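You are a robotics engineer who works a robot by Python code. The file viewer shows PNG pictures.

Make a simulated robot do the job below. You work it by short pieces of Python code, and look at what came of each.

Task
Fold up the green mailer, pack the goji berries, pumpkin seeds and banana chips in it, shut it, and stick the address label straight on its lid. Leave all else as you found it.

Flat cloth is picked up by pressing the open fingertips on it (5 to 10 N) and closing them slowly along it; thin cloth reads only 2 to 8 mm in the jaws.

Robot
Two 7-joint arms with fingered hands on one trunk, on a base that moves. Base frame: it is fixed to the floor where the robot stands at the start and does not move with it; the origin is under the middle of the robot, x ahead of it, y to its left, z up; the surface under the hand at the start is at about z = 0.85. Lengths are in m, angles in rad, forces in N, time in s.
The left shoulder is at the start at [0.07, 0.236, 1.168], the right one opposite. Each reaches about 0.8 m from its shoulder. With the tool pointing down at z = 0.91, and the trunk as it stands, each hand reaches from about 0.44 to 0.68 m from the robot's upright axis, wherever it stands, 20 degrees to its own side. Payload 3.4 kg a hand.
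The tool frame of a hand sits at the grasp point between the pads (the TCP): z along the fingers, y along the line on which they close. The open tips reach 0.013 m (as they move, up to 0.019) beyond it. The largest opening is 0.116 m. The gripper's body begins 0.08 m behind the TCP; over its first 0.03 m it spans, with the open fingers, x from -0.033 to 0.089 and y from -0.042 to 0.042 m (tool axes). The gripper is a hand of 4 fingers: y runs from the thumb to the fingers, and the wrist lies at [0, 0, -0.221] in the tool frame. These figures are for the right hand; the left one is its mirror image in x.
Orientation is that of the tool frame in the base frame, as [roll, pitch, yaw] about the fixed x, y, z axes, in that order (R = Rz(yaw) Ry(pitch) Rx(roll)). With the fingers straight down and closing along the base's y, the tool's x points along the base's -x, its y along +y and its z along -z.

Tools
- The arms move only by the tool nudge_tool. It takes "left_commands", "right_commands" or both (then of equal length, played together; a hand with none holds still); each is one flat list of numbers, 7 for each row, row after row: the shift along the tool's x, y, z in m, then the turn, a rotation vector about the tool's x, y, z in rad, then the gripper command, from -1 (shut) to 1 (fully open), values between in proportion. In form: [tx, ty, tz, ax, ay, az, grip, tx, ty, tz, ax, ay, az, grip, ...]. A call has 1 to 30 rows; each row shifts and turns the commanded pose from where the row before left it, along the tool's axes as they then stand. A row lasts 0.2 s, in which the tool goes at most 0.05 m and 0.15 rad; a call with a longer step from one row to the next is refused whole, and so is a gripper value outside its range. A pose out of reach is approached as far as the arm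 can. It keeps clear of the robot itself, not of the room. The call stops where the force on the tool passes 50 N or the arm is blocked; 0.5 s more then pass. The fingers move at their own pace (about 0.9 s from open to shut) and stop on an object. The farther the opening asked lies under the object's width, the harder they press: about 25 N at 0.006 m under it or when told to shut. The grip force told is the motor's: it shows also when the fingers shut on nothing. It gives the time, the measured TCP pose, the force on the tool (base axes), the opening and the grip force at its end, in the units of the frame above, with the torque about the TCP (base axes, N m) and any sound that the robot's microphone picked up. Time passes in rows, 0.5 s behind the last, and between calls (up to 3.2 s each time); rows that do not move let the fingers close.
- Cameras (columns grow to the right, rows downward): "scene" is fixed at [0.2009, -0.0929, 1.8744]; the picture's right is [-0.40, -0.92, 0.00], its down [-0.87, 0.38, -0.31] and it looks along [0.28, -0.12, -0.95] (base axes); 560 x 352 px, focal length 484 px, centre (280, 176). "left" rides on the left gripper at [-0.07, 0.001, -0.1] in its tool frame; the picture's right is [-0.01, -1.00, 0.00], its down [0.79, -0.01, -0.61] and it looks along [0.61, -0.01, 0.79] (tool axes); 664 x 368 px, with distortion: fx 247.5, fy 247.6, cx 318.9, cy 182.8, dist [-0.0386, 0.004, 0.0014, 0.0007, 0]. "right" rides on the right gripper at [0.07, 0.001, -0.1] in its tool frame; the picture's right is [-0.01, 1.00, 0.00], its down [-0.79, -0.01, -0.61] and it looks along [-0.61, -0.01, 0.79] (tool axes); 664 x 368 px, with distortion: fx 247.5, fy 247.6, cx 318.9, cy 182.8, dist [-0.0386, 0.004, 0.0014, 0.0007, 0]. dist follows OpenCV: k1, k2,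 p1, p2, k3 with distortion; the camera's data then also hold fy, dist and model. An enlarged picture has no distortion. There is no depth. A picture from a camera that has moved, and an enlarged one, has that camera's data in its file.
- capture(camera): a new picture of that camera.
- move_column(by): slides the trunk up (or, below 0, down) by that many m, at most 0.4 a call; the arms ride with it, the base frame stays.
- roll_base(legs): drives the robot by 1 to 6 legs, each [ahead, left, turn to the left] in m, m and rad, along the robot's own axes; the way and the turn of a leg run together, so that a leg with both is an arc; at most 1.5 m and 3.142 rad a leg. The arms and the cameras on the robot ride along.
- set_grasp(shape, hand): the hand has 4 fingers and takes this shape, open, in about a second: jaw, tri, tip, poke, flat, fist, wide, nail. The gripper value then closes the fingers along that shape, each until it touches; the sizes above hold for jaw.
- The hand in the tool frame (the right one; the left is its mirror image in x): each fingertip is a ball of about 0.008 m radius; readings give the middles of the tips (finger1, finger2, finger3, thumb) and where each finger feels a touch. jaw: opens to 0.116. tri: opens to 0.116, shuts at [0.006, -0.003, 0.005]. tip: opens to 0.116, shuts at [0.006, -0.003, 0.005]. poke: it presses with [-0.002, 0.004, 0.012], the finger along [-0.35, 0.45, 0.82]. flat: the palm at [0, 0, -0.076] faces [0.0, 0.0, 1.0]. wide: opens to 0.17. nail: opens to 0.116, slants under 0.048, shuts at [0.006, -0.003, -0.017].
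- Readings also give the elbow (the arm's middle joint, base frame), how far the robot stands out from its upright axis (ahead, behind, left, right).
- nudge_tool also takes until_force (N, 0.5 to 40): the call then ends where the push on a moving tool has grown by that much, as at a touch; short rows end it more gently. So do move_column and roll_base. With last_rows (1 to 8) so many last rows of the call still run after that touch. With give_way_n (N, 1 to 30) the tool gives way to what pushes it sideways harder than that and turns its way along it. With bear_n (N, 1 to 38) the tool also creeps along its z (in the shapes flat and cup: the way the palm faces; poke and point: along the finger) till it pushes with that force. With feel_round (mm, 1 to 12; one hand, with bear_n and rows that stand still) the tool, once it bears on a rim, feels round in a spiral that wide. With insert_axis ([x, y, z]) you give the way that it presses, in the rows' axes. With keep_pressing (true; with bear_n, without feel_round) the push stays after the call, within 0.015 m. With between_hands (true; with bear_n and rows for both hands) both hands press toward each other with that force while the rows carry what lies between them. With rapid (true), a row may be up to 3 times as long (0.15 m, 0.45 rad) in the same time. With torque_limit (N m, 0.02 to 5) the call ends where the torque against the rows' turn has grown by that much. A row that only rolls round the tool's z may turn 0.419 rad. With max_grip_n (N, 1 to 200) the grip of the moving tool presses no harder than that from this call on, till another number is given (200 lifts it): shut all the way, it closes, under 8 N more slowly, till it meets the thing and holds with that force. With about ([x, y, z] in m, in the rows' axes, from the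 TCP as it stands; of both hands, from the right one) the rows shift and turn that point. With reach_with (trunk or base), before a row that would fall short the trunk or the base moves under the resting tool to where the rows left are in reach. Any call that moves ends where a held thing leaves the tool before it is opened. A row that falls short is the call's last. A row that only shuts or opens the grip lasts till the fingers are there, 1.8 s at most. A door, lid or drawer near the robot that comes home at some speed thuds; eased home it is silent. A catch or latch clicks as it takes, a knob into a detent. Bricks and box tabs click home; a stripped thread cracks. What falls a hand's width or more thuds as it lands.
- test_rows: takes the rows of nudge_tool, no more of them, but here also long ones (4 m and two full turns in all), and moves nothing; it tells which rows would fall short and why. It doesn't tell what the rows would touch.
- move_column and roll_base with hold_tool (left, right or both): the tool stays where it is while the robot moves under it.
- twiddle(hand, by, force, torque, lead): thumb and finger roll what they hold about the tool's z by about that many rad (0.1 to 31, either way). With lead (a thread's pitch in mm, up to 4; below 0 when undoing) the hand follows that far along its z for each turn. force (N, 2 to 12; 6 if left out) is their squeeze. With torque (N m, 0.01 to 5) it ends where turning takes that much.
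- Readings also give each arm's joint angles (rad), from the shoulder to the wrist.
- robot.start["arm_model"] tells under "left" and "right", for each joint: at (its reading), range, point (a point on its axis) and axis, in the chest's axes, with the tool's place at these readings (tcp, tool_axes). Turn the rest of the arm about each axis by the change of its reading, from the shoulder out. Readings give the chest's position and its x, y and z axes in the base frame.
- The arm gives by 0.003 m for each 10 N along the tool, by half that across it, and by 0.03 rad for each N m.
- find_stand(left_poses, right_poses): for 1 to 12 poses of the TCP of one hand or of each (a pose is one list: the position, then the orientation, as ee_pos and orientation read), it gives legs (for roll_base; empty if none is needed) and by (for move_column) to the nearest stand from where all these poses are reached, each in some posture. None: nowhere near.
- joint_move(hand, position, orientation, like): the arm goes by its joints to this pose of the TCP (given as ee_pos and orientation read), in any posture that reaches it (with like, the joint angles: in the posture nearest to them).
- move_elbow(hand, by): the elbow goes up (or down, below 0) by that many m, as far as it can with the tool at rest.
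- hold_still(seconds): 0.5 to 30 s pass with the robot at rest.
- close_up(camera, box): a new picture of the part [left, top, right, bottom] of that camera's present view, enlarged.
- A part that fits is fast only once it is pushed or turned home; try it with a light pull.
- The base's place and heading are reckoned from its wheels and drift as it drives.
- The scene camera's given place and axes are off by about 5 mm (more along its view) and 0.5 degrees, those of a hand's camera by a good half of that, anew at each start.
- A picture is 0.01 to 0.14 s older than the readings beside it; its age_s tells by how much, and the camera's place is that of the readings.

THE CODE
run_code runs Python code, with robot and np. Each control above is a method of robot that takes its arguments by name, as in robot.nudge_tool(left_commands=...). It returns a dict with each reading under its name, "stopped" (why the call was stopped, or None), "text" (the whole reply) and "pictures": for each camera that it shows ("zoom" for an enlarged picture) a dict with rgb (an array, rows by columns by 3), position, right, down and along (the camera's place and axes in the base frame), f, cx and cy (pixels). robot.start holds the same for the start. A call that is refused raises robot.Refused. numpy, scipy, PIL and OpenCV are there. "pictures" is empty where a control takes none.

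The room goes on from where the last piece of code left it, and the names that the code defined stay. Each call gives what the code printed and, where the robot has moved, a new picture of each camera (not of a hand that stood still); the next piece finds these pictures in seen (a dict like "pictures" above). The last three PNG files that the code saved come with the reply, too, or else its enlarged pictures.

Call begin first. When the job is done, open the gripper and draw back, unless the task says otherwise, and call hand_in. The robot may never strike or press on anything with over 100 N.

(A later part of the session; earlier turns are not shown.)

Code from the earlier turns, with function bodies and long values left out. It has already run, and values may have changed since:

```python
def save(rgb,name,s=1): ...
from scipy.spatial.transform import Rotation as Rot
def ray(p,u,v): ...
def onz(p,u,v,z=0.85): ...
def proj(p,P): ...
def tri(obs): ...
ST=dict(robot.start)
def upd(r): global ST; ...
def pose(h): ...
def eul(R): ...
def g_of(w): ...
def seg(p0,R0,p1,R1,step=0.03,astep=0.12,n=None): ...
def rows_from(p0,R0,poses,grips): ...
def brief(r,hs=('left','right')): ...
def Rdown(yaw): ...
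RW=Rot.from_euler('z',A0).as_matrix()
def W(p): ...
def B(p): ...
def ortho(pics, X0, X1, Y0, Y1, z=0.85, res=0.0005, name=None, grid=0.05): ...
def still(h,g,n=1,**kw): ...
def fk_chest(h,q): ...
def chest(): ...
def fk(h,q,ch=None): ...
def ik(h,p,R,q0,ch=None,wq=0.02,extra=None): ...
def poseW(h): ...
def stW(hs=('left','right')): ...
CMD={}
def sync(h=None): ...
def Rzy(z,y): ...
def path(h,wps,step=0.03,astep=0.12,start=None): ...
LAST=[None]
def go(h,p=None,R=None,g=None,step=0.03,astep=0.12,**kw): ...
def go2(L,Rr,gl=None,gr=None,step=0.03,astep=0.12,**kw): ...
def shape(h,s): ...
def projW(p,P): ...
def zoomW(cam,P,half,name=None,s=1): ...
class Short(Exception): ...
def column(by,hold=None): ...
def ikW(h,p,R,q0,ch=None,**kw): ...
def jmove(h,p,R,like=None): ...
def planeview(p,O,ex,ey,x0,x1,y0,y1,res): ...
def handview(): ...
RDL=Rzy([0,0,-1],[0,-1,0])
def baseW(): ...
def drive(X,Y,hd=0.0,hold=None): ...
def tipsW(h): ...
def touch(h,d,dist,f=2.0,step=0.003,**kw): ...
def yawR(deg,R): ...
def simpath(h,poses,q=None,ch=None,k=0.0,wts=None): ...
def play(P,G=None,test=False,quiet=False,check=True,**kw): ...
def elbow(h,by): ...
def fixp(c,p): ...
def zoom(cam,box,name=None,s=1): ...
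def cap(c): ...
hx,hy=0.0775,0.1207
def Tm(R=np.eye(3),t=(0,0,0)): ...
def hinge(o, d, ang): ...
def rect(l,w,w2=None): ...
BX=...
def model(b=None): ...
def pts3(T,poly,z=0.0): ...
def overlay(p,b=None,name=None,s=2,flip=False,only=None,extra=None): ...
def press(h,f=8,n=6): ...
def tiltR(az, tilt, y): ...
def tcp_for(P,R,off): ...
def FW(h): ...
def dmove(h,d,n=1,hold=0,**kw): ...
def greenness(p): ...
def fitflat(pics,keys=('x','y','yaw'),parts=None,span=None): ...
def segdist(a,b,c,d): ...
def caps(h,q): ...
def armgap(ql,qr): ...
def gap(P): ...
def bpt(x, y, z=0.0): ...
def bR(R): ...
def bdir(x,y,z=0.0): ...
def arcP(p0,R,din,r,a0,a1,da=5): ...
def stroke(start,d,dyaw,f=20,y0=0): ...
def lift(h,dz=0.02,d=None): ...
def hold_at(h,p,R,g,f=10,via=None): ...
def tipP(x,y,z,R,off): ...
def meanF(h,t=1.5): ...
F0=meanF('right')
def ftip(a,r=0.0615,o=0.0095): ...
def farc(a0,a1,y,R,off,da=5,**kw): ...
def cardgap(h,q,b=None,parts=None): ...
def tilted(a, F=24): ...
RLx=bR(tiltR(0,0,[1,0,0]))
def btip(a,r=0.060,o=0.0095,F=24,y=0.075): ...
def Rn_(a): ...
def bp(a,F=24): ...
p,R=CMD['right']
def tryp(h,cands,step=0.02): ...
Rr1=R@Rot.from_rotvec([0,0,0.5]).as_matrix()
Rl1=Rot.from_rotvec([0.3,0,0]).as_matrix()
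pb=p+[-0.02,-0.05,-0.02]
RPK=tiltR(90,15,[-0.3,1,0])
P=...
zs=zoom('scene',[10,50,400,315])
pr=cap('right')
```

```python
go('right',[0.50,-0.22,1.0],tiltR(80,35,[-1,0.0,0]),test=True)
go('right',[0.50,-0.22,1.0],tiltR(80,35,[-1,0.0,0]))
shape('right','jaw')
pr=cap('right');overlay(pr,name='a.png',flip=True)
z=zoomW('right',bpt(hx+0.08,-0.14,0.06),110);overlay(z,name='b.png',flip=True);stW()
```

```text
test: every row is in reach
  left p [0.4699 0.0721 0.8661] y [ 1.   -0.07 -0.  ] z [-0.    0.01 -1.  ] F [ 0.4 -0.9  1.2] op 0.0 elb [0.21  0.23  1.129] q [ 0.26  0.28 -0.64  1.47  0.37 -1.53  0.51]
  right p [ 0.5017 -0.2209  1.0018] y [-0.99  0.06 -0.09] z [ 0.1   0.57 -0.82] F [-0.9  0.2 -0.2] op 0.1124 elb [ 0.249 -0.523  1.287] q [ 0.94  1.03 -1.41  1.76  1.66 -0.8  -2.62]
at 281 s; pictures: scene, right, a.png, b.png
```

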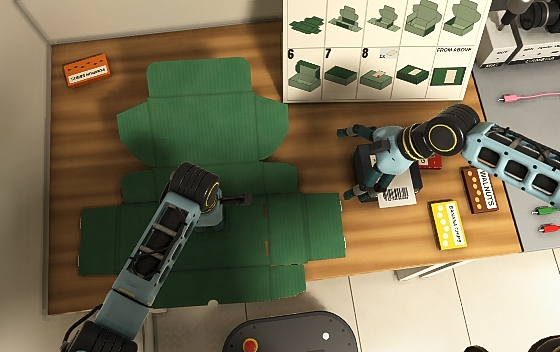

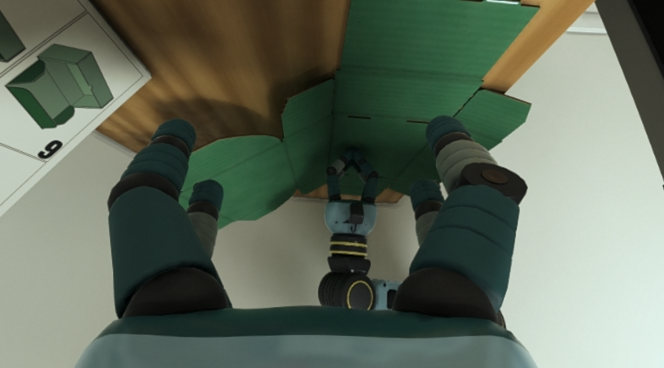

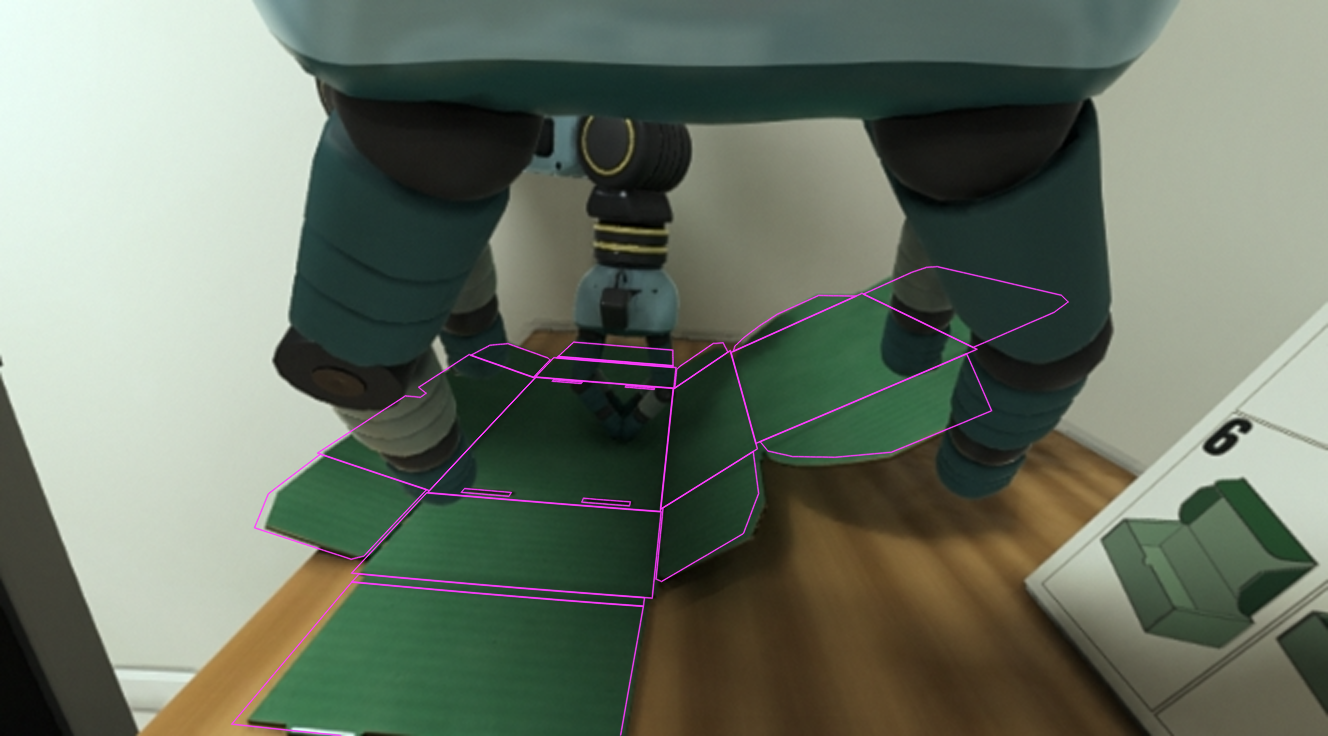

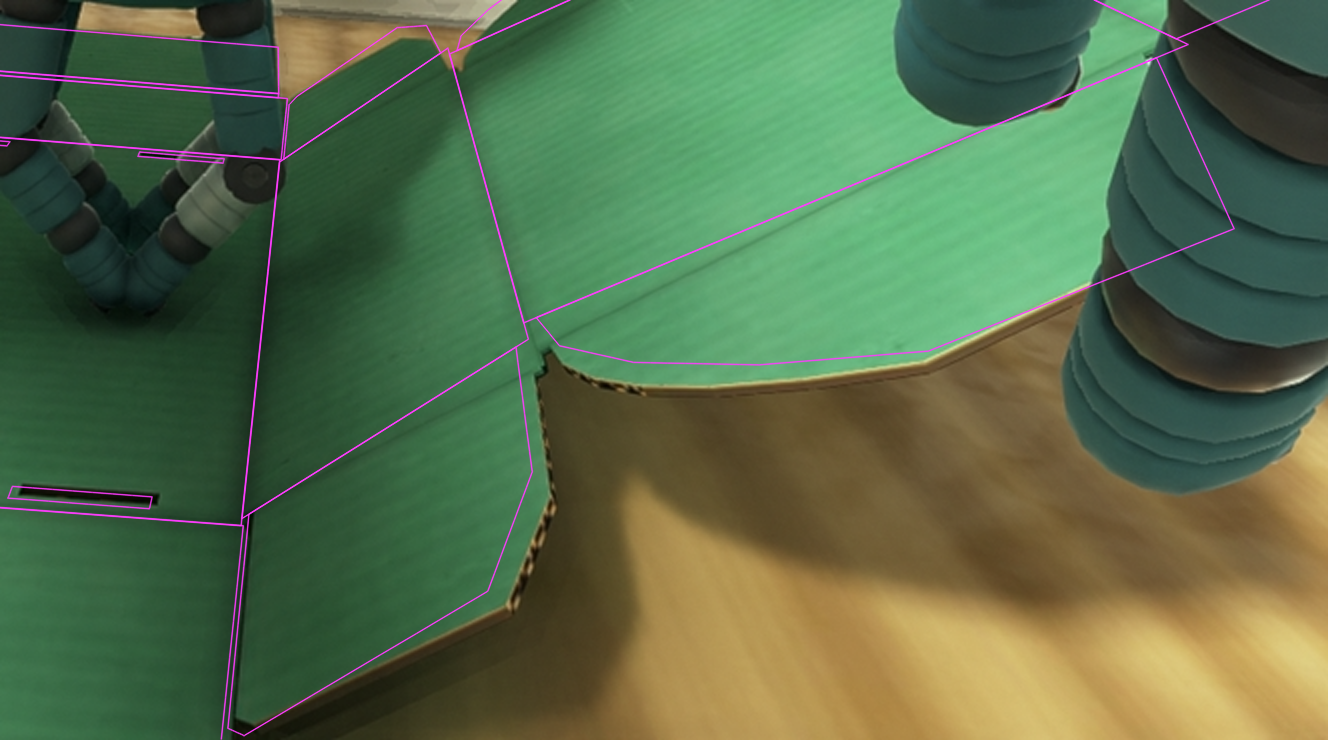

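```python
BX.update(Bk=35,lid=-3)
def caps(h,q):
    p,R,pts,_=fk(h,q);p=W(p);R=RW.T@R;pts=pts@RW;sx=1 if h=='right' else -1
    return [(pts[3],pts[5],0.045),(pts[5],p-R[:,2]*0.21,0.055),(p-R[:,2]*0.19,p-R[:,2]*0.10,0.04),(p-R[:,2]*0.11,p-R[:,2]*0.10+R[:,0]*0.075*sx,0.016),(p-R[:,2]*0.08,p,0.03)]
RLt=bR(tiltR(0,40,[0,-1,0]))
PL=path('left',[(CMD['left'][0]+[0,0,0.04],RLx),(bpt(-0.03,0.0,0.06),bR(tiltR(0,10,[0,-1,0]))),(bpt(-0.03,0.0,0.036),RLt)])
play({'left':PL},test=True);qL=simpath('left',PL,k=0.1)[-1][0];print(qL)
print([(a,cardgap('left',qL,dict(Bk=a,lid=17))) for a in (110,116,122)],cardgap('left',qL,None,['F']))
def dustpose(a,f,sgn=1,tilt=55,d=0.048,off=0.0095):
    M=model(dict(Bk=a,lid=-3+18*f,dR=12*f));T=M['dR'][0]
    P=(T@np.array([d,0.09,-off,1]))[:3];n=M['lid'][0][:3,2]
    R=tiltR(80+BX['yaw'],tilt,n*sgn)
    return (tcp_for(P,R,[0,-sgn*0.028,-0.013]),R)
for sgn in(1,-1):
    Pd=[dustpose(a,np.clip((a-35)/28,0,1),sgn) for a in np.arange(35,117,3)]
    p0,R0_=dustpose(29,0,sgn)
    Pa=path('right',[(p0+bdir(0,-0.06,0.04),R0_),(p0+bdir(0,-0.05,0.0),R0_),(p0,R0_)],0.02)
    print(sgn,p0,len(Pa));play({'right':Pa+Pd},test=True);o=simpath('right',Pa+Pd,k=0.1)
    print([x[0].round(1) for x in o[len(Pa)::9]],min(armgap(qL,x[0]) for x in o))
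```

```text
left elbow/wrist max Y 0.349
test: every row is in reach
[ 0.1517  0.7948 -1.262   1.9732 -0.3492 -1.0668 -0.1165]
[(110, (np.float64(0.027), 'F', 'cam')), (116, (np.float64(0.014), 'tuck', 'wrist')), (122, (np.float64(-0.015), 'tuck', 'wrist'))] (np.float64(0.027), 'F', 'cam')
1 [ 0.6472 -0.0712  0.9319] 17
test: right hand would fall short: row 9 (row 9: the arm is stretched; short by 0.034 m and 0.0 rad; another posture of the arm reaches the last pose; with reach_with the robot looks for a place from which the rows are in reach)
[array([ 1.1, -0.2, -0.9, -0.2,  2. , -1. , -2.7]), array([ 1.5, -0.5, -0.5, -1.1,  2.1, -1.2, -4. ]), array([ 1.6, -0.4, -0.3, -1.5,  2.1, -1.1, -4.7]), array([ 1.5, -0.3, -0.1, -1.6,  2.1, -1. , -5.4])] 0.09500938140710596
-1 [ 0.6472 -0.0712  0.9319] 23
test: right hand would fall short: row 3, 4, 5, 6, 7, 8, 9, 10, 11, 12, 13, 14, 15 (row 3: joint 7 at its end (1 is at the shoulder); short by 0.014 m and 0.175 rad; another posture of the arm reaches the last pose; with reach_with the robot looks for a place from which the rows are in reach)
[array([ 15.1,   2.6, -10.6,  -2.7,  -0.3,  -4.6,  -6.8]), array([ 10.2,   4.1, -20.6,  -4.7,  -9.7,   1.7,   2.7]), array([ 10.5,   4.2, -20.2,  -4.4,  -9.8,   1.7,   2. ]), array([ 10.7,   4.2, -19.7,  -4.3,  -9.9,   1.6,   1.3])] 0.0950093814071073
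at 281 s; pictures: scene
```

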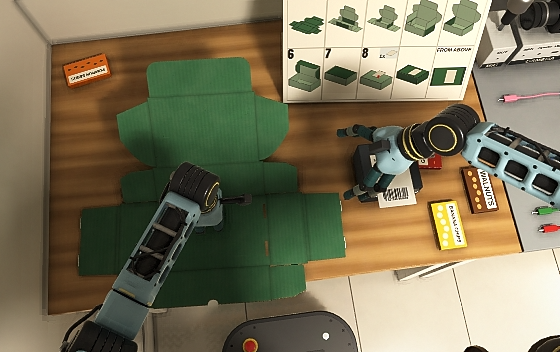

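```python
def spin(h,ang):
    p,R=CMD[h];n=int(np.ceil(abs(ang)/0.35));return play({h:[(p,R@Rot.from_rotvec([0,0,ang*i/n]).as_matrix()) for i in range(1,n+1)]})
lift('left',0.10);go('right',[0.48,-0.2,1.12]);column(-0.08)
q7=ST['right_joint angles'][6];spin('right',0.7);print(q7,ST['right_joint angles'][6])
```

```text
column None [-0.808, 0.132]
-2.351 -1.655
at 288 s; pictures: scene, right, left
```

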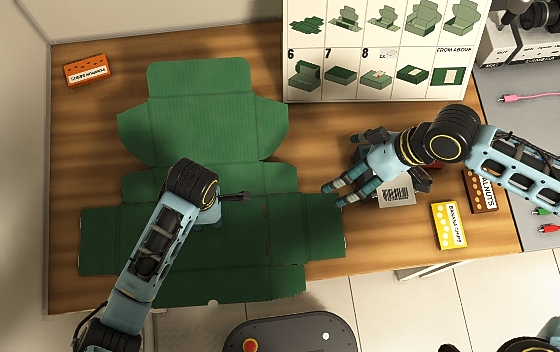

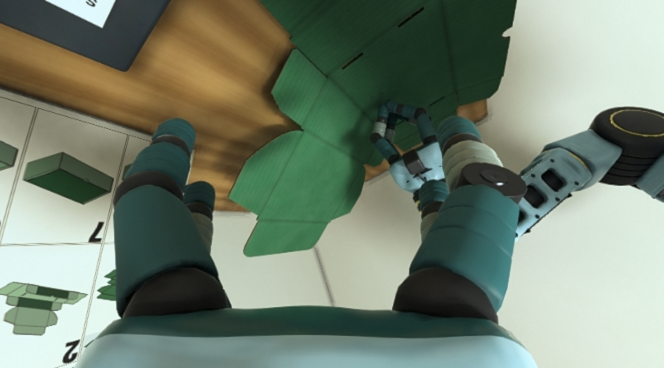

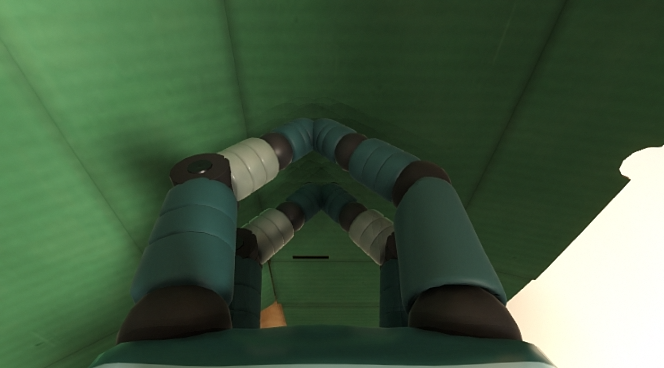

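```python
spin('right',1.4)
RLt=bR(tiltR(0,42,[0,-1,0]))
PL=path('left',[(CMD['left'][0]+[0,0,0.03],RLx),(bpt(-0.033,0.0,0.06),bR(tiltR(0,10,[0,-1,0]))),(bpt(-0.033,0.0,0.036),RLt)])
play({'left':PL},test=True);qL=simpath('left',PL,k=0.1)[-1][0];print(qL)
print([(a,cardgap('left',qL,dict(Bk=a,lid=17))) for a in (110,116,122)])
def dustpose(a,f,sgn=-1,tilt=52,d=0.048,off=0.0095,az=76):
    M=model(dict(Bk=a,lid=-3+18*f,dR=12*f));T=M['dR'][0]
    P=(T@np.array([d,0.09,-off,1]))[:3];n=M['lid'][0][:3,2]
    R=tiltR(az+BX['yaw'],tilt,n*sgn)
    return (tcp_for(P,R,[0,-sgn*0.028,-0.013]),R)
AA=np.arange(35,117,3)
Pd=[dustpose(a,np.clip((a-35)/28,0,1)) for a in AA]
p0,R0_=dustpose(31,0)
Pa=path('right',[(p0+bdir(0,-0.06,0.05),R0_),(p0+bdir(0,-0.05,0.0),R0_),(p0,R0_)],0.02)
print(p0,len(Pa));play({'right':Pa+Pd},test=True);o=simpath('right',Pa+Pd,k=0.1)
print([x[0].round(1) for x in o[len(Pa)::9]],min(armgap(qL,x[0]) for x in o));print([x[1][5].round(3) for x in o[:len(Pa)+2:2]])
```

```text
left elbow/wrist max Y 0.370
test: every row is in reach
[ 0.2161  0.9107 -1.2763  2.2563 -0.2837 -1.2409 -0.1543]
[(110, (np.float64(0.024), 'F', 'cam')), (116, (np.float64(0.024), 'tuck', 'wrist')), (122, (np.float64(-0.006), 'tuck', 'wrist'))]
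[ 0.645  -0.0701  0.935 ] 25
test: every row is in reach
[array([ 0.9,  0.4, -1.2,  1.1,  1.8, -0.7,  1.4]), array([ 0.9,  0.8, -1.2,  1.8,  1.4, -0.7,  1.1]), array([ 0.7,  0.9, -1.2,  2.1,  1.2, -0.6,  1. ]), array([ 0.6,  1. , -1.3,  2.2,  0.9, -0.5,  0.8])] 0.0972415481582061
[array([ 0.47 , -0.326,  1.218]), array([ 0.49 , -0.325,  1.207]), array([ 0.508, -0.325,  1.196]), array([ 0.524, -0.324,  1.184]), array([ 0.538, -0.322,  1.172]), array([ 0.551, -0.32 ,  1.16 ]), array([ 0.561, -0.316,  1.149]), array([ 0.571, -0.311,  1.139]), array([ 0.579, -0.304,  1.129]), array([ 0.587, -0.296,  1.121]), array([ 0.588, -0.289,  1.088]), array([ 0.589, -0.269,  1.071]), array([ 0.591, -0.236,  1.071]), array([ 0.575, -0.236,  1.09 ])]
at 289 s; pictures: scene, right
```

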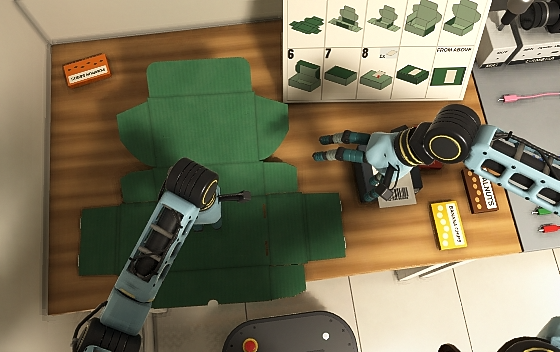

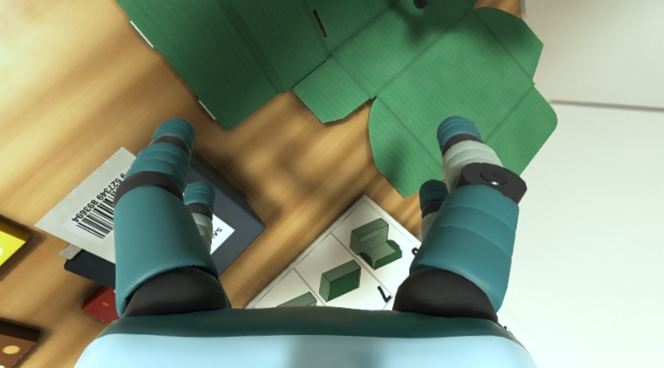

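```python
PL=path('left',[(CMD['left'][0]+[0,0,0.03],RLx),(bpt(-0.033,-0.03,0.06),bR(tiltR(0,10,[0,-1,0]))),(bpt(-0.033,-0.03,0.036),RLt)])
play({'left':PL},test=True)
print('cam',[ (x[0]+x[1]@[0.08,0,-0.1]).round(3) for x in Pa[-8::2]])
play({'left':PL},{'left':1});touch('left',[0,0,-1],0.02,2,quiet=True);stW(['left'])
dmove('left',[0,0,-0.004],2,hold=2);print(FW('left'),LAST[0].get('left_touch'))
shape('right','nail');still('right',g_of(0.048))
play({'right':Pa[:-3]});stW()
```

```text
left elbow/wrist max Y 0.350
test: every row is in reach
cam [array([ 0.677, -0.194,  1.092]), array([ 0.687, -0.194,  1.067]), array([ 0.688, -0.187,  1.034]), array([ 0.69 , -0.154,  1.034])]
  left p [0.4025 0.0466 0.8761] y [-0.07 -1.    0.  ] z [ 0.66 -0.04 -0.75] F [0.2 0.7 0.5] op 0.1157 elb [0.158 0.343 1.092] q [ 0.15  0.78 -1.24  2.2  -0.34 -1.28 -0.21]
[ 1.1162  0.8331 10.    ] [[-0.0236, 0.0715, 0.0091], None, None, [-0.0236, -0.0717, 0.0098]]
  left p [0.4016 0.0482 0.8757] y [-0.06 -1.   -0.  ] z [ 0.67 -0.04 -0.75] F [ 1.2 -0.8 10.4] op 0.1156 elb [0.158 0.341 1.09 ] q [ 0.15  0.78 -1.24  2.19 -0.34 -1.28 -0.21]
  right p [ 0.6393 -0.1192  0.9346] y [ 0.41 -0.65 -0.64] z [ 0.24  0.75 -0.61] F [ 0.1 -0.6  0.7] op 0.048 elb [ 0.333 -0.417  1.178] q [ 1.02  0.54 -1.41  1.1   2.11 -0.68  1.27]
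at 304 s; pictures: scene, right, left
```

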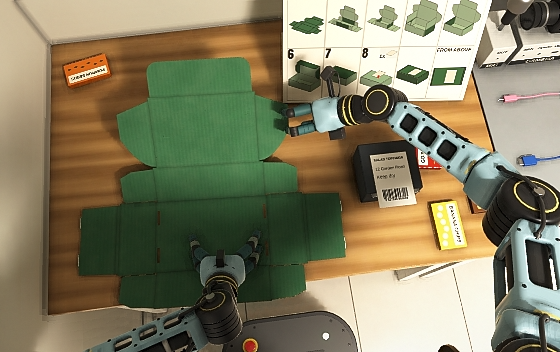

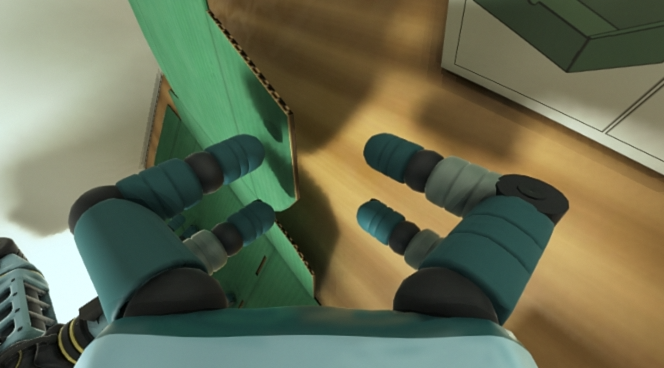

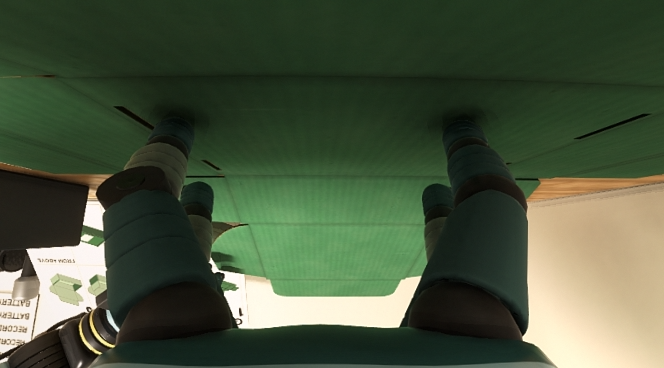

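```python
dmove('left',[0,0,-0.0025],2,hold=1);print(FW('left'))
play({'right':Pa[-3:]})
play({'right':Pd[:16]});print(AA[15],meanF('right')-F0,LAST[0].get('right_touch'))
zs=zoom('scene',[10,50,400,315]);overlay(zs,dict(Bk=80,lid=15,dR=12),name='a.png')
overlay(cap('left'),dict(Bk=80,lid=15,dR=12),name='b.png',flip=True)
```

```text
[-0.2196  0.0421 15.9   ]
80 [1.8411 0.102  0.2   ] [[0.0192, 0.0221, -0.0141], None, None, None]
at 312 s; pictures: scene, right, a.png, b.png
```

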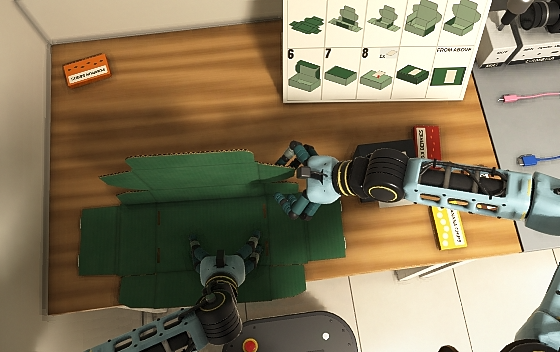

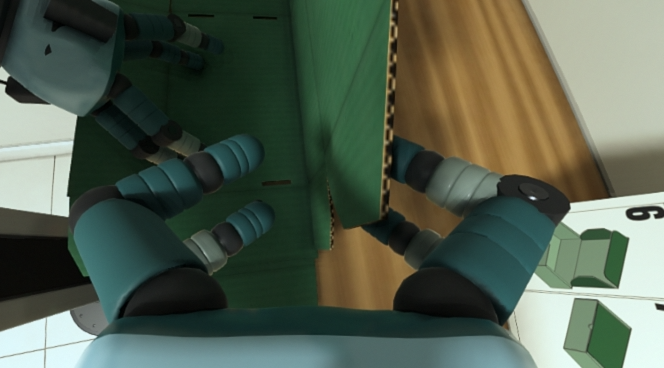

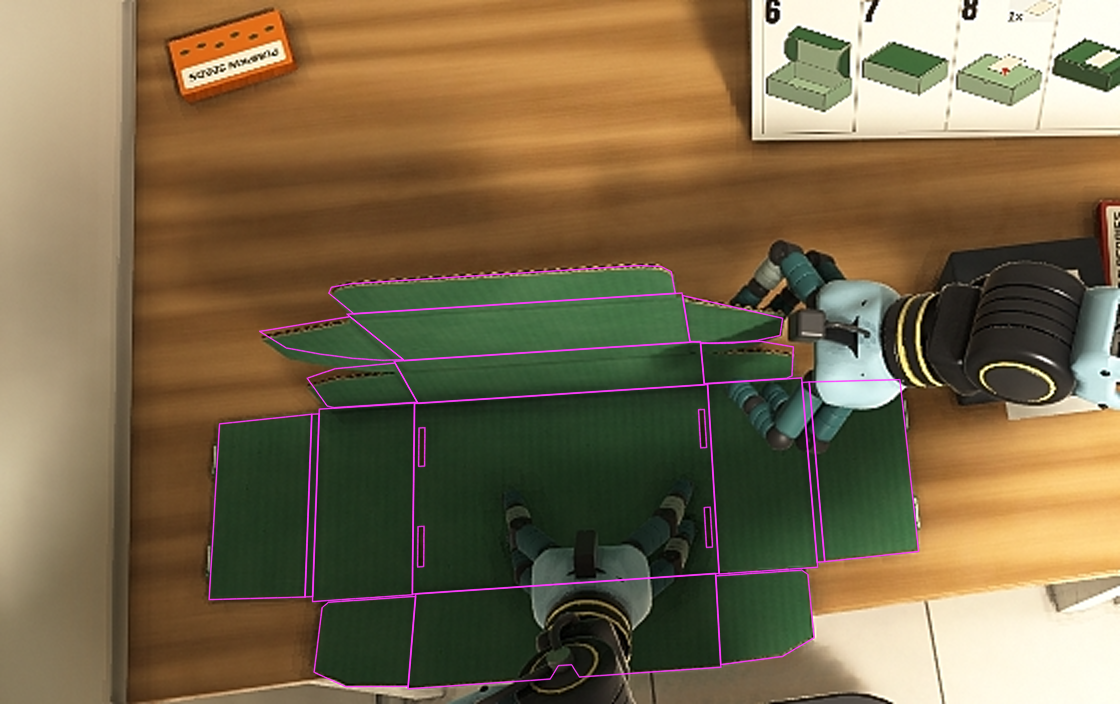

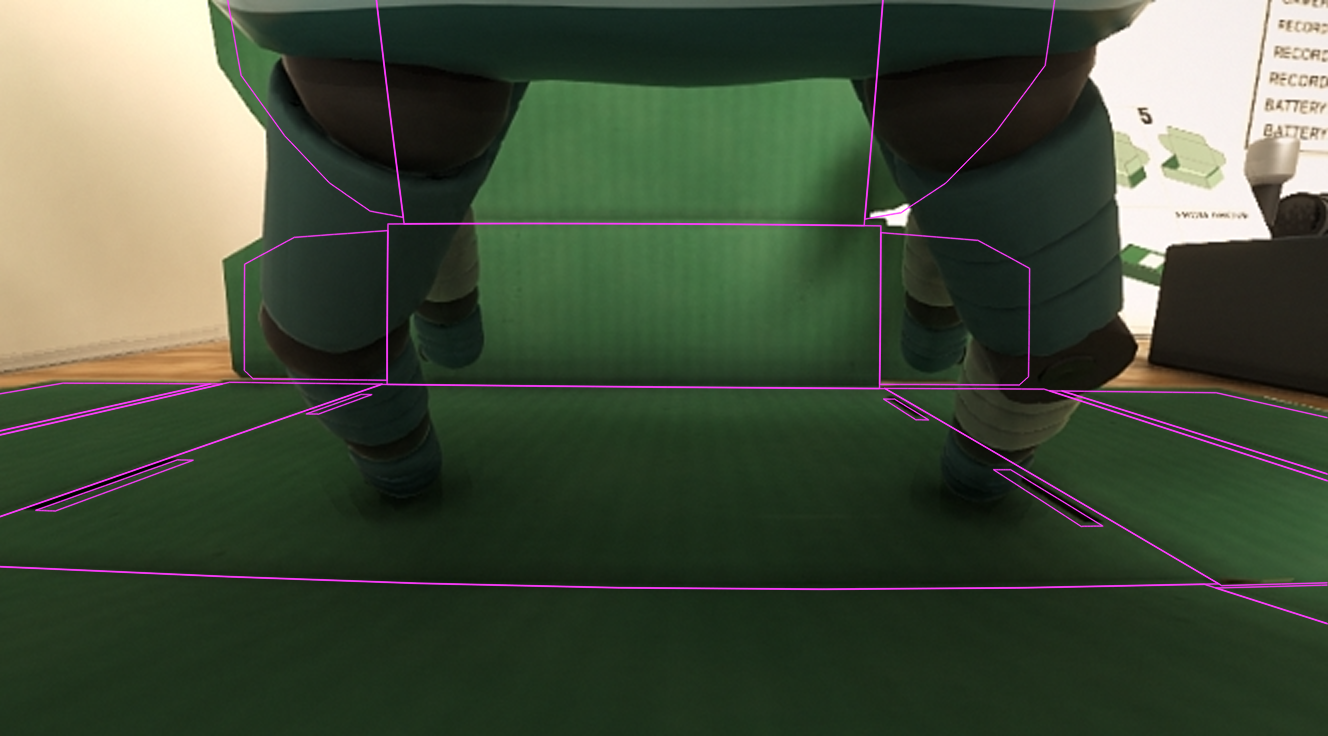

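```python
play({'right':Pd[16:]});print(AA[-1],meanF('right')-F0,LAST[0].get('right_touch'),FW('left'))
zs=zoom('scene',[60,130,340,306]);overlay(zs,dict(Bk=116,lid=17,dR=12),name='a.png')
play({'right':[dustpose(a,np.clip((a-90)/26,0,1)) for a in np.arange(113,85,-3)]});print(meanF('right')-F0,LAST[0].get('right_touch'))
zs=zoom('scene',[60,130,340,306]);overlay(zs,dict(Bk=92,lid=0,dR=0),name='b.png')
overlay(cap('right'),dict(Bk=92,lid=0,dR=0),name='c.png',flip=True)
```

```text
116 [1.008  1.2182 0.4   ] [[0.0188, 0.0228, -0.0108], None, None, None] [ 1.303   2.7554 18.7   ]
[ 0.6166 -0.346   0.1   ] None
at 321 s; pictures: scene, right, a.png, b.png, c.png
```

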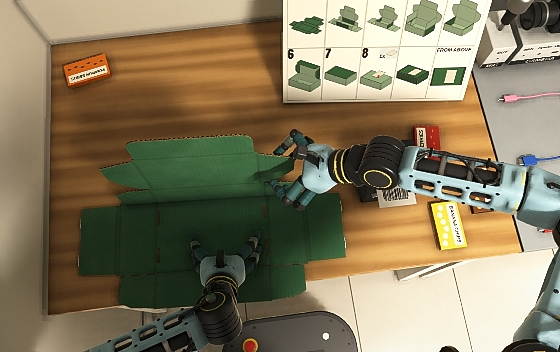

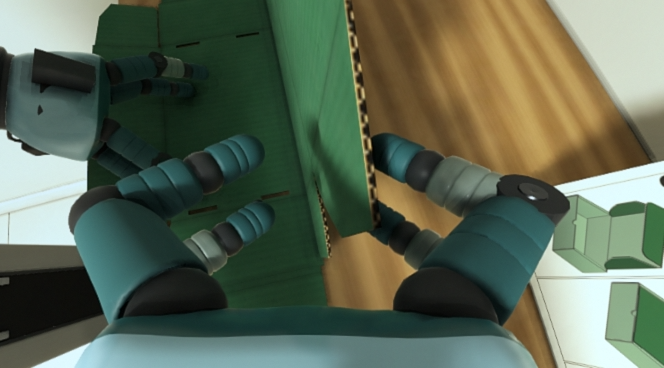

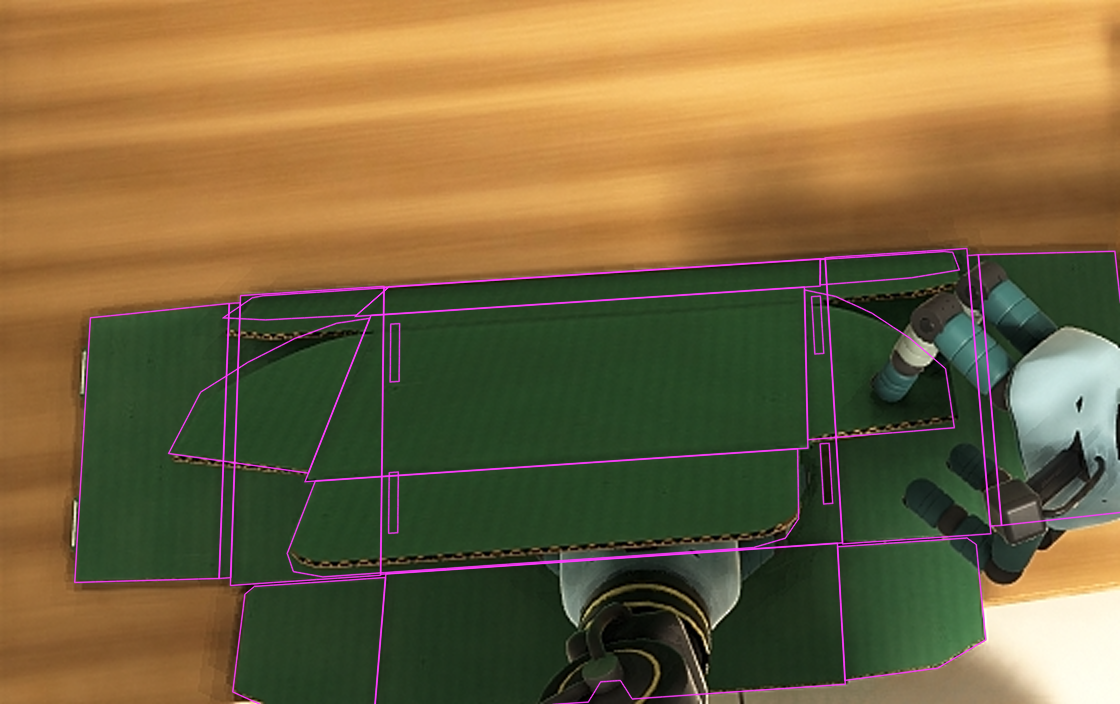

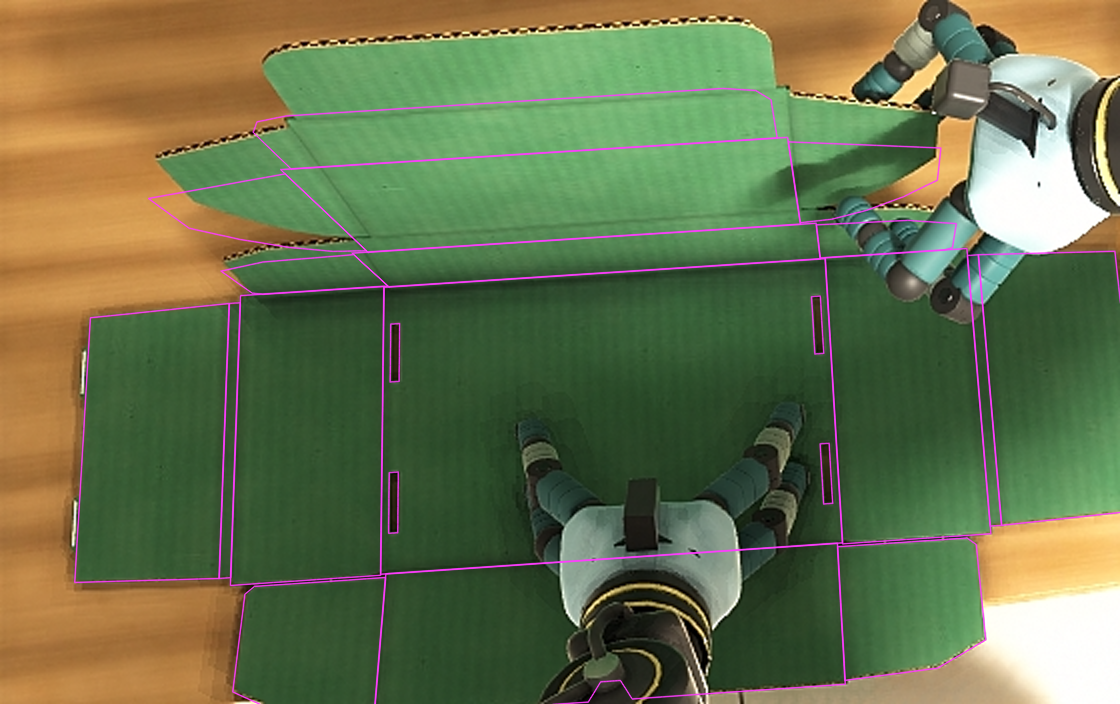

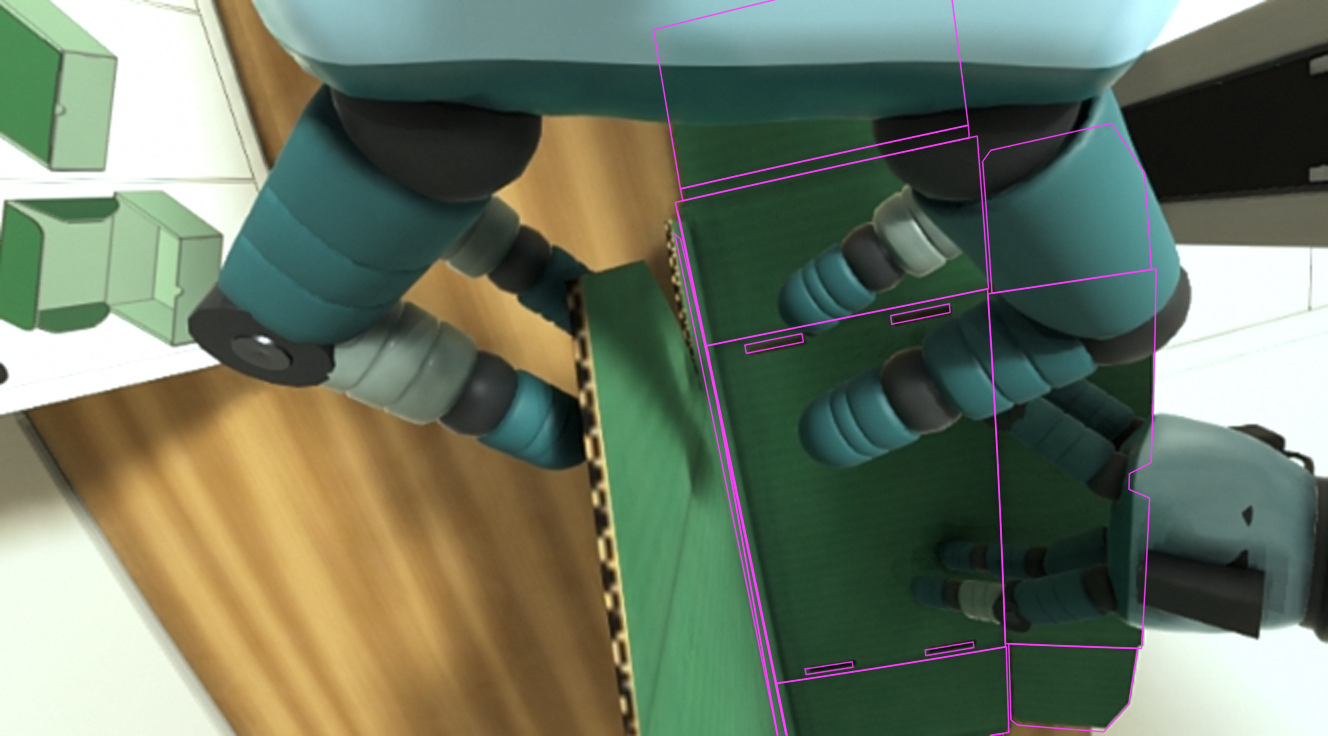

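```python
play({'right':[dustpose(a,0) for a in (83,80,78)]});print(meanF('right')-F0,LAST[0].get('right_touch'))
zs=zoom('scene',[60,110,340,286]);BX.update(Bk=84,lid=0)
fitflat([zs],keys=('Bk','lid'),parts=['eBL','eBR','lid','tuck','dL'])
overlay(zs,name='b.png')
```

```text
[0.1264 0.6588 0.6   ] None
fit {'Bk': np.float64(86.8752), 'lid': np.float64(-0.541)} 19.594097137451172
at 323 s; pictures: scene, right, b.png
```

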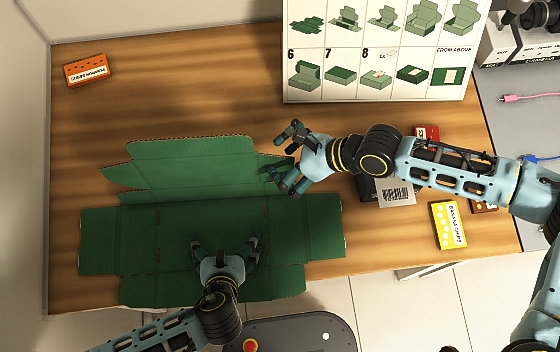

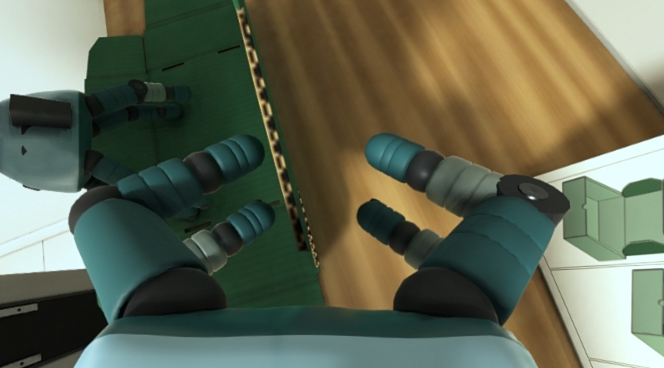

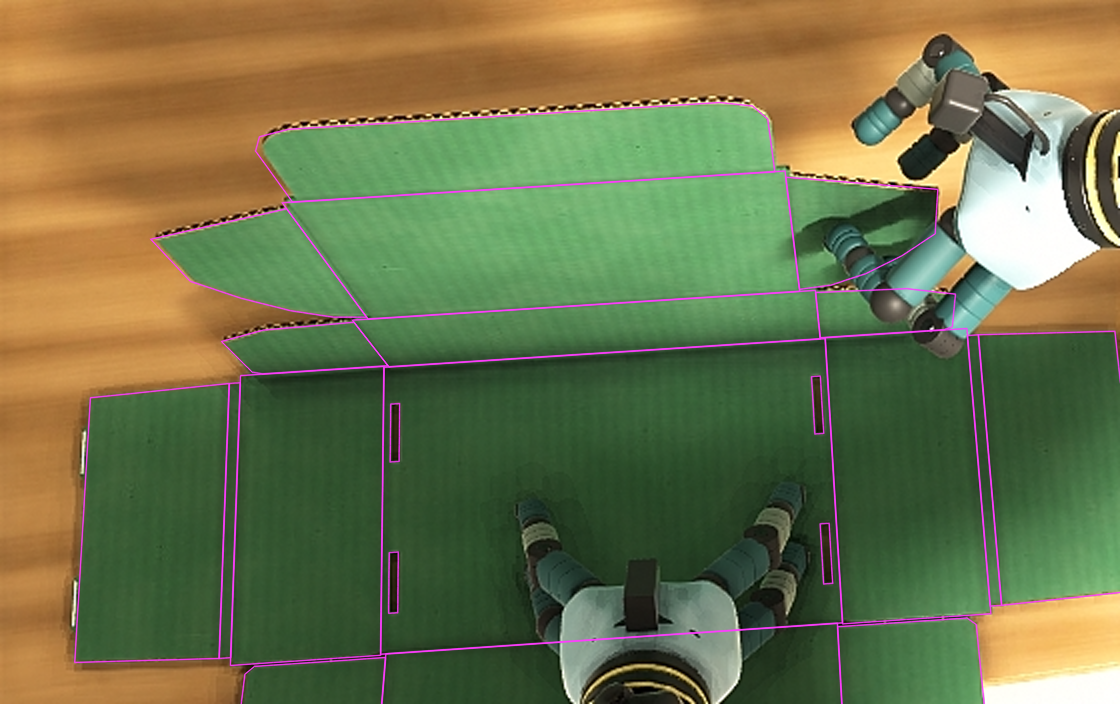

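```python
p,R=CMD['right']
play({'right':path('right',[(p+bdir(0,-0.05,0.0),R),([0.46,-0.2,1.04],tiltR(80,30,[0.8,-0.3,0]))],0.02)})
dmove('left',[0,0,0.03],3,quiet=True);sync('left')
PL=path('left',[(bpt(0.0,0.0,0.05),bR(tiltR(0,10,[0,-1,0]))),(bpt(0.015,0.035,0.024),bR(RDL))],0.02)
play({'left':PL},test=True);qL=simpath('left',PL,k=0.1)[-1][0];print(cardgap('left',qL))
play({'left':PL});touch('left',[0,0,-1],0.02,2,quiet=True);press('left',22,5);stW()
def Rf(a,sg): return bR(tiltR(0,32-12*np.clip((a-20)/80,0,1),[sg,0,0]))
for sg in (1,-1):
    off=np.array([0,-sg*0.028,-0.013])
    Pf=[tipP(ftip(a)[0],-0.075,ftip(a)[1],Rf(a,sg),off) for a in np.arange(10,129,4)]
    Pa=path('right',[([0.36,-0.14,0.98],bR(tiltR(30,20,[sg,0,0]))),tipP(-0.19,-0.075,0.04,Rf(0,sg),off),tipP(-0.175,-0.075,0.004,Rf(0,sg),off),Pf[0]],0.02)
    play({'right':Pa+Pf},test=True);o=simpath('right',Pa+Pf,k=0.1)
    print(sg,[x[0].round(1) for x in o[len(Pa)::9]],min(armgap(qL,x[0]) for x in o))
```

```text
left elbow/wrist max Y 0.347
test: every row is in reach
(np.float64(0.022), 'lid', 'wrist')
  left p [0.4551 0.1084 0.8634] y [-0.07 -1.    0.  ] z [ 0. -0. -1.] F [-1.9  1.6 21.7] op 0.1161 elb [0.238 0.321 1.108] q [ 0.48  0.68 -0.92  1.79  0.78 -1.56 -0.8 ]
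  right p [ 0.4599 -0.2013  1.0386] y [ 0.95 -0.31 -0.08] z [ 0.09  0.49 -0.87] F [ 0.2 -0.3  1.4] op 0.0483 elb [ 0.252 -0.543  1.276] q [ 1.4   1.16 -1.62  2.13  1.66 -0.96  1.22]
test: every row is in reach
1 [array([ 0.8, -0. , -1.9,  1.7,  0.2, -1.7,  2. ]), array([ 0.7,  0. , -1.7,  1.8,  0.2, -1.8,  1.8]), array([ 0.7,  0.1, -1.5,  1.8,  0.3, -1.8,  1.6]), array([ 0.7,  0.1, -1.4,  1.7,  0.3, -1.7,  1.5])] 0.008236094866491774
test: right hand would fall short: row 6, 7, 8, 9, 10, 11, 12, 13, 14, 15, 16, 17, 18, 19, 20, 21, 22, 23 (row 6: joint 4, 7 at its end (1 is at the shoulder); short by 0.007 m and 0.122 rad; another posture of the arm reaches the last pose; with reach_with the robot looks for a place from which the rows are in reach)
-1 [array([ 0.3,  0.1, -1.5,  1.7, -0.2, -1.7,  4.7]), array([ 0.2,  0. , -1.4,  1.8, -0.3, -1.8,  4.5]), array([ 0.2, -0. , -1.2,  1.8, -0.2, -1.8,  4.3]), array([ 0.2, -0.1, -1. ,  1.7, -0.2, -1.8,  4.2])] 0.039100521444061224
at 332 s; pictures: scene, right, left
```

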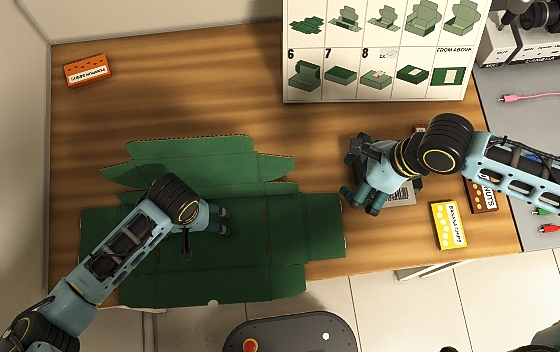

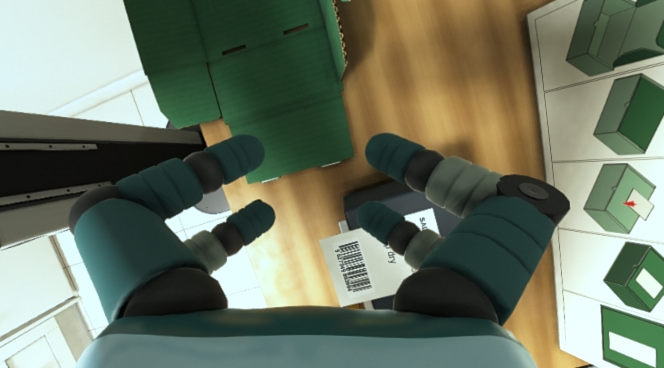

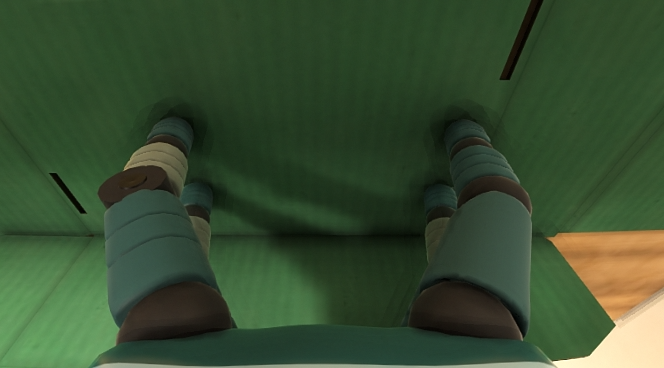

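```python
spin('right',-2.1)
sg=-1;off=np.array([0,-sg*0.028,-0.013])
AF=np.arange(10,129,4)
Pf=[tipP(ftip(a)[0],-0.075,ftip(a)[1],Rf(a,sg),off) for a in AF]
Pa=path('right',[([0.36,-0.12,0.97],bR(tiltR(30,20,[sg,0,0]))),tipP(-0.19,-0.075,0.03,Rf(0,sg),off),tipP(-0.175,-0.075,0.002,Rf(0,sg),off),Pf[0]],0.02)
if play({'right':Pa+Pf},test=True):
    play({'right':Pa});play({'right':Pf[:21]});print(AF[20],meanF('right')-F0,LAST[0].get('right_touch'))
    overlay(cap('right'),dict(F=90),name='a.png');stW()
```

```text
test: every row is in reach
90 [-2.4999  0.0244 -1.3   ] [[0.0191, 0.0219, -0.0118], [-0.0193, 0.0221, -0.0124], None, None]
  left p [0.4554 0.1088 0.8637] y [-0.07 -1.    0.  ] z [ 0. -0. -1.] F [ 0.1 -1.5 21.9] op 0.1156 elb [0.243 0.321 1.103] q [ 0.48  0.68 -0.92  1.8   0.78 -1.57 -0.8 ]
  right p [0.376  0.0044 0.9102] y [-0.93  0.06 -0.37] z [ 0.37 -0.02 -0.93] F [-2.9 -0.5 -1.1] op 0.048 elb [ 0.369 -0.276  1.185] q [ 1.19  0.01 -1.88  1.82  0.77 -1.53 -1.13]
at 347 s; pictures: scene, right, a.png
```

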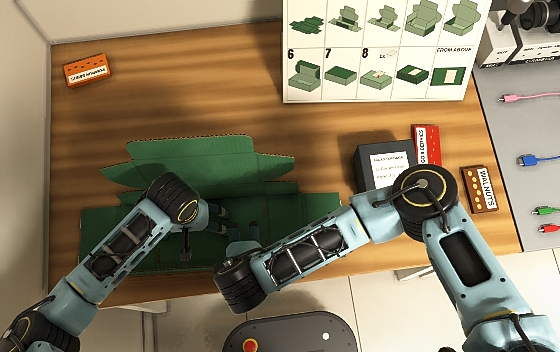

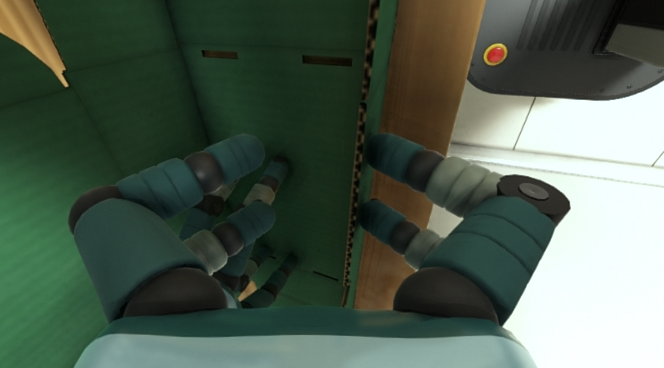

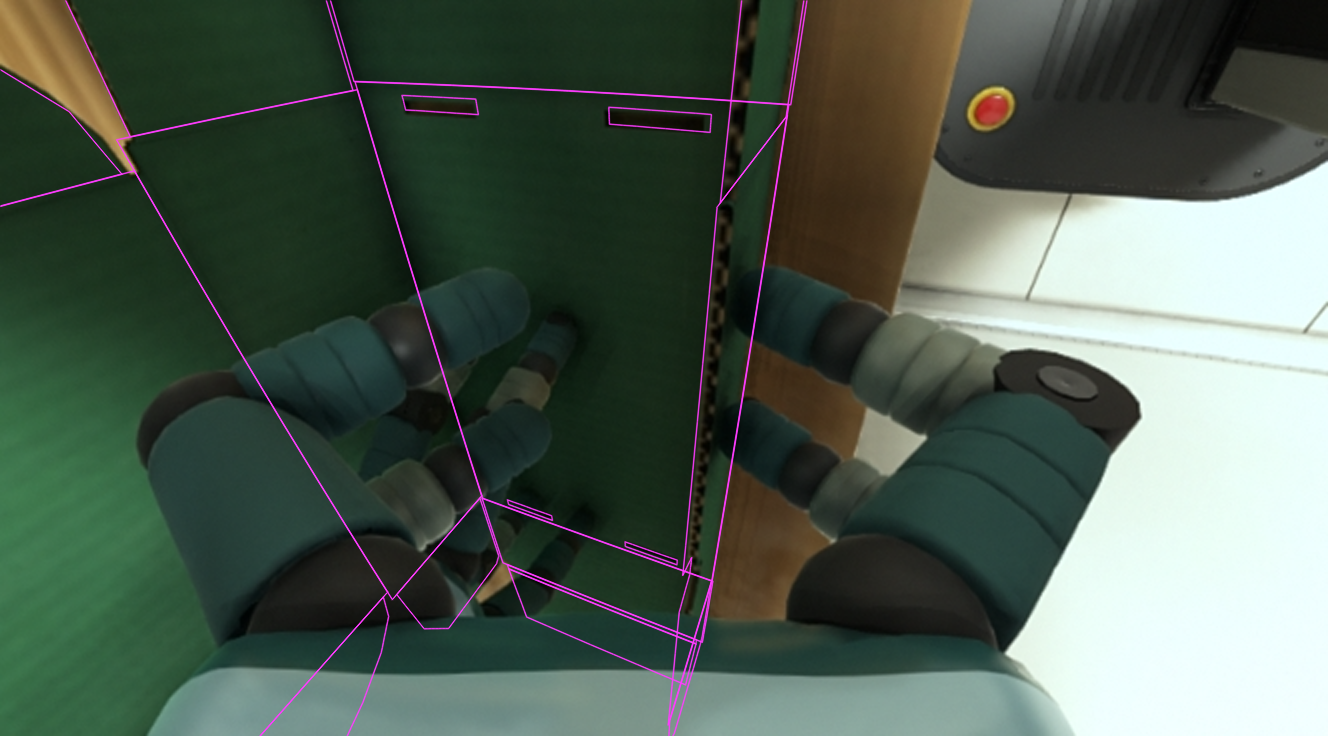

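```python
def fp(a): return tipP(ftip(a)[0],-0.075,ftip(a)[1],Rf(a,sg),off)
play({'right':[fp(a) for a in list(np.arange(94,130,4))+[129,129]]});print(meanF('right',0.5)-F0,LAST[0].get('right_touch'))
overlay(cap('right'),dict(F=126),name='a.png')
play({'right':[fp(a) for a in np.arange(124,73,-5)]});print(meanF('right')-F0,LAST[0].get('right_touch'))
overlay(cap('right'),dict(F=90),name='b.png')
```

```text
[-4.0761  0.8279  2.4   ] [[0.0175, 0.0283, -0.0054], [-0.0187, 0.0284, -0.0039], None, None]
[-0.1353  0.4813 -0.1   ] None
at 355 s; pictures: scene, right, a.png, b.png
```

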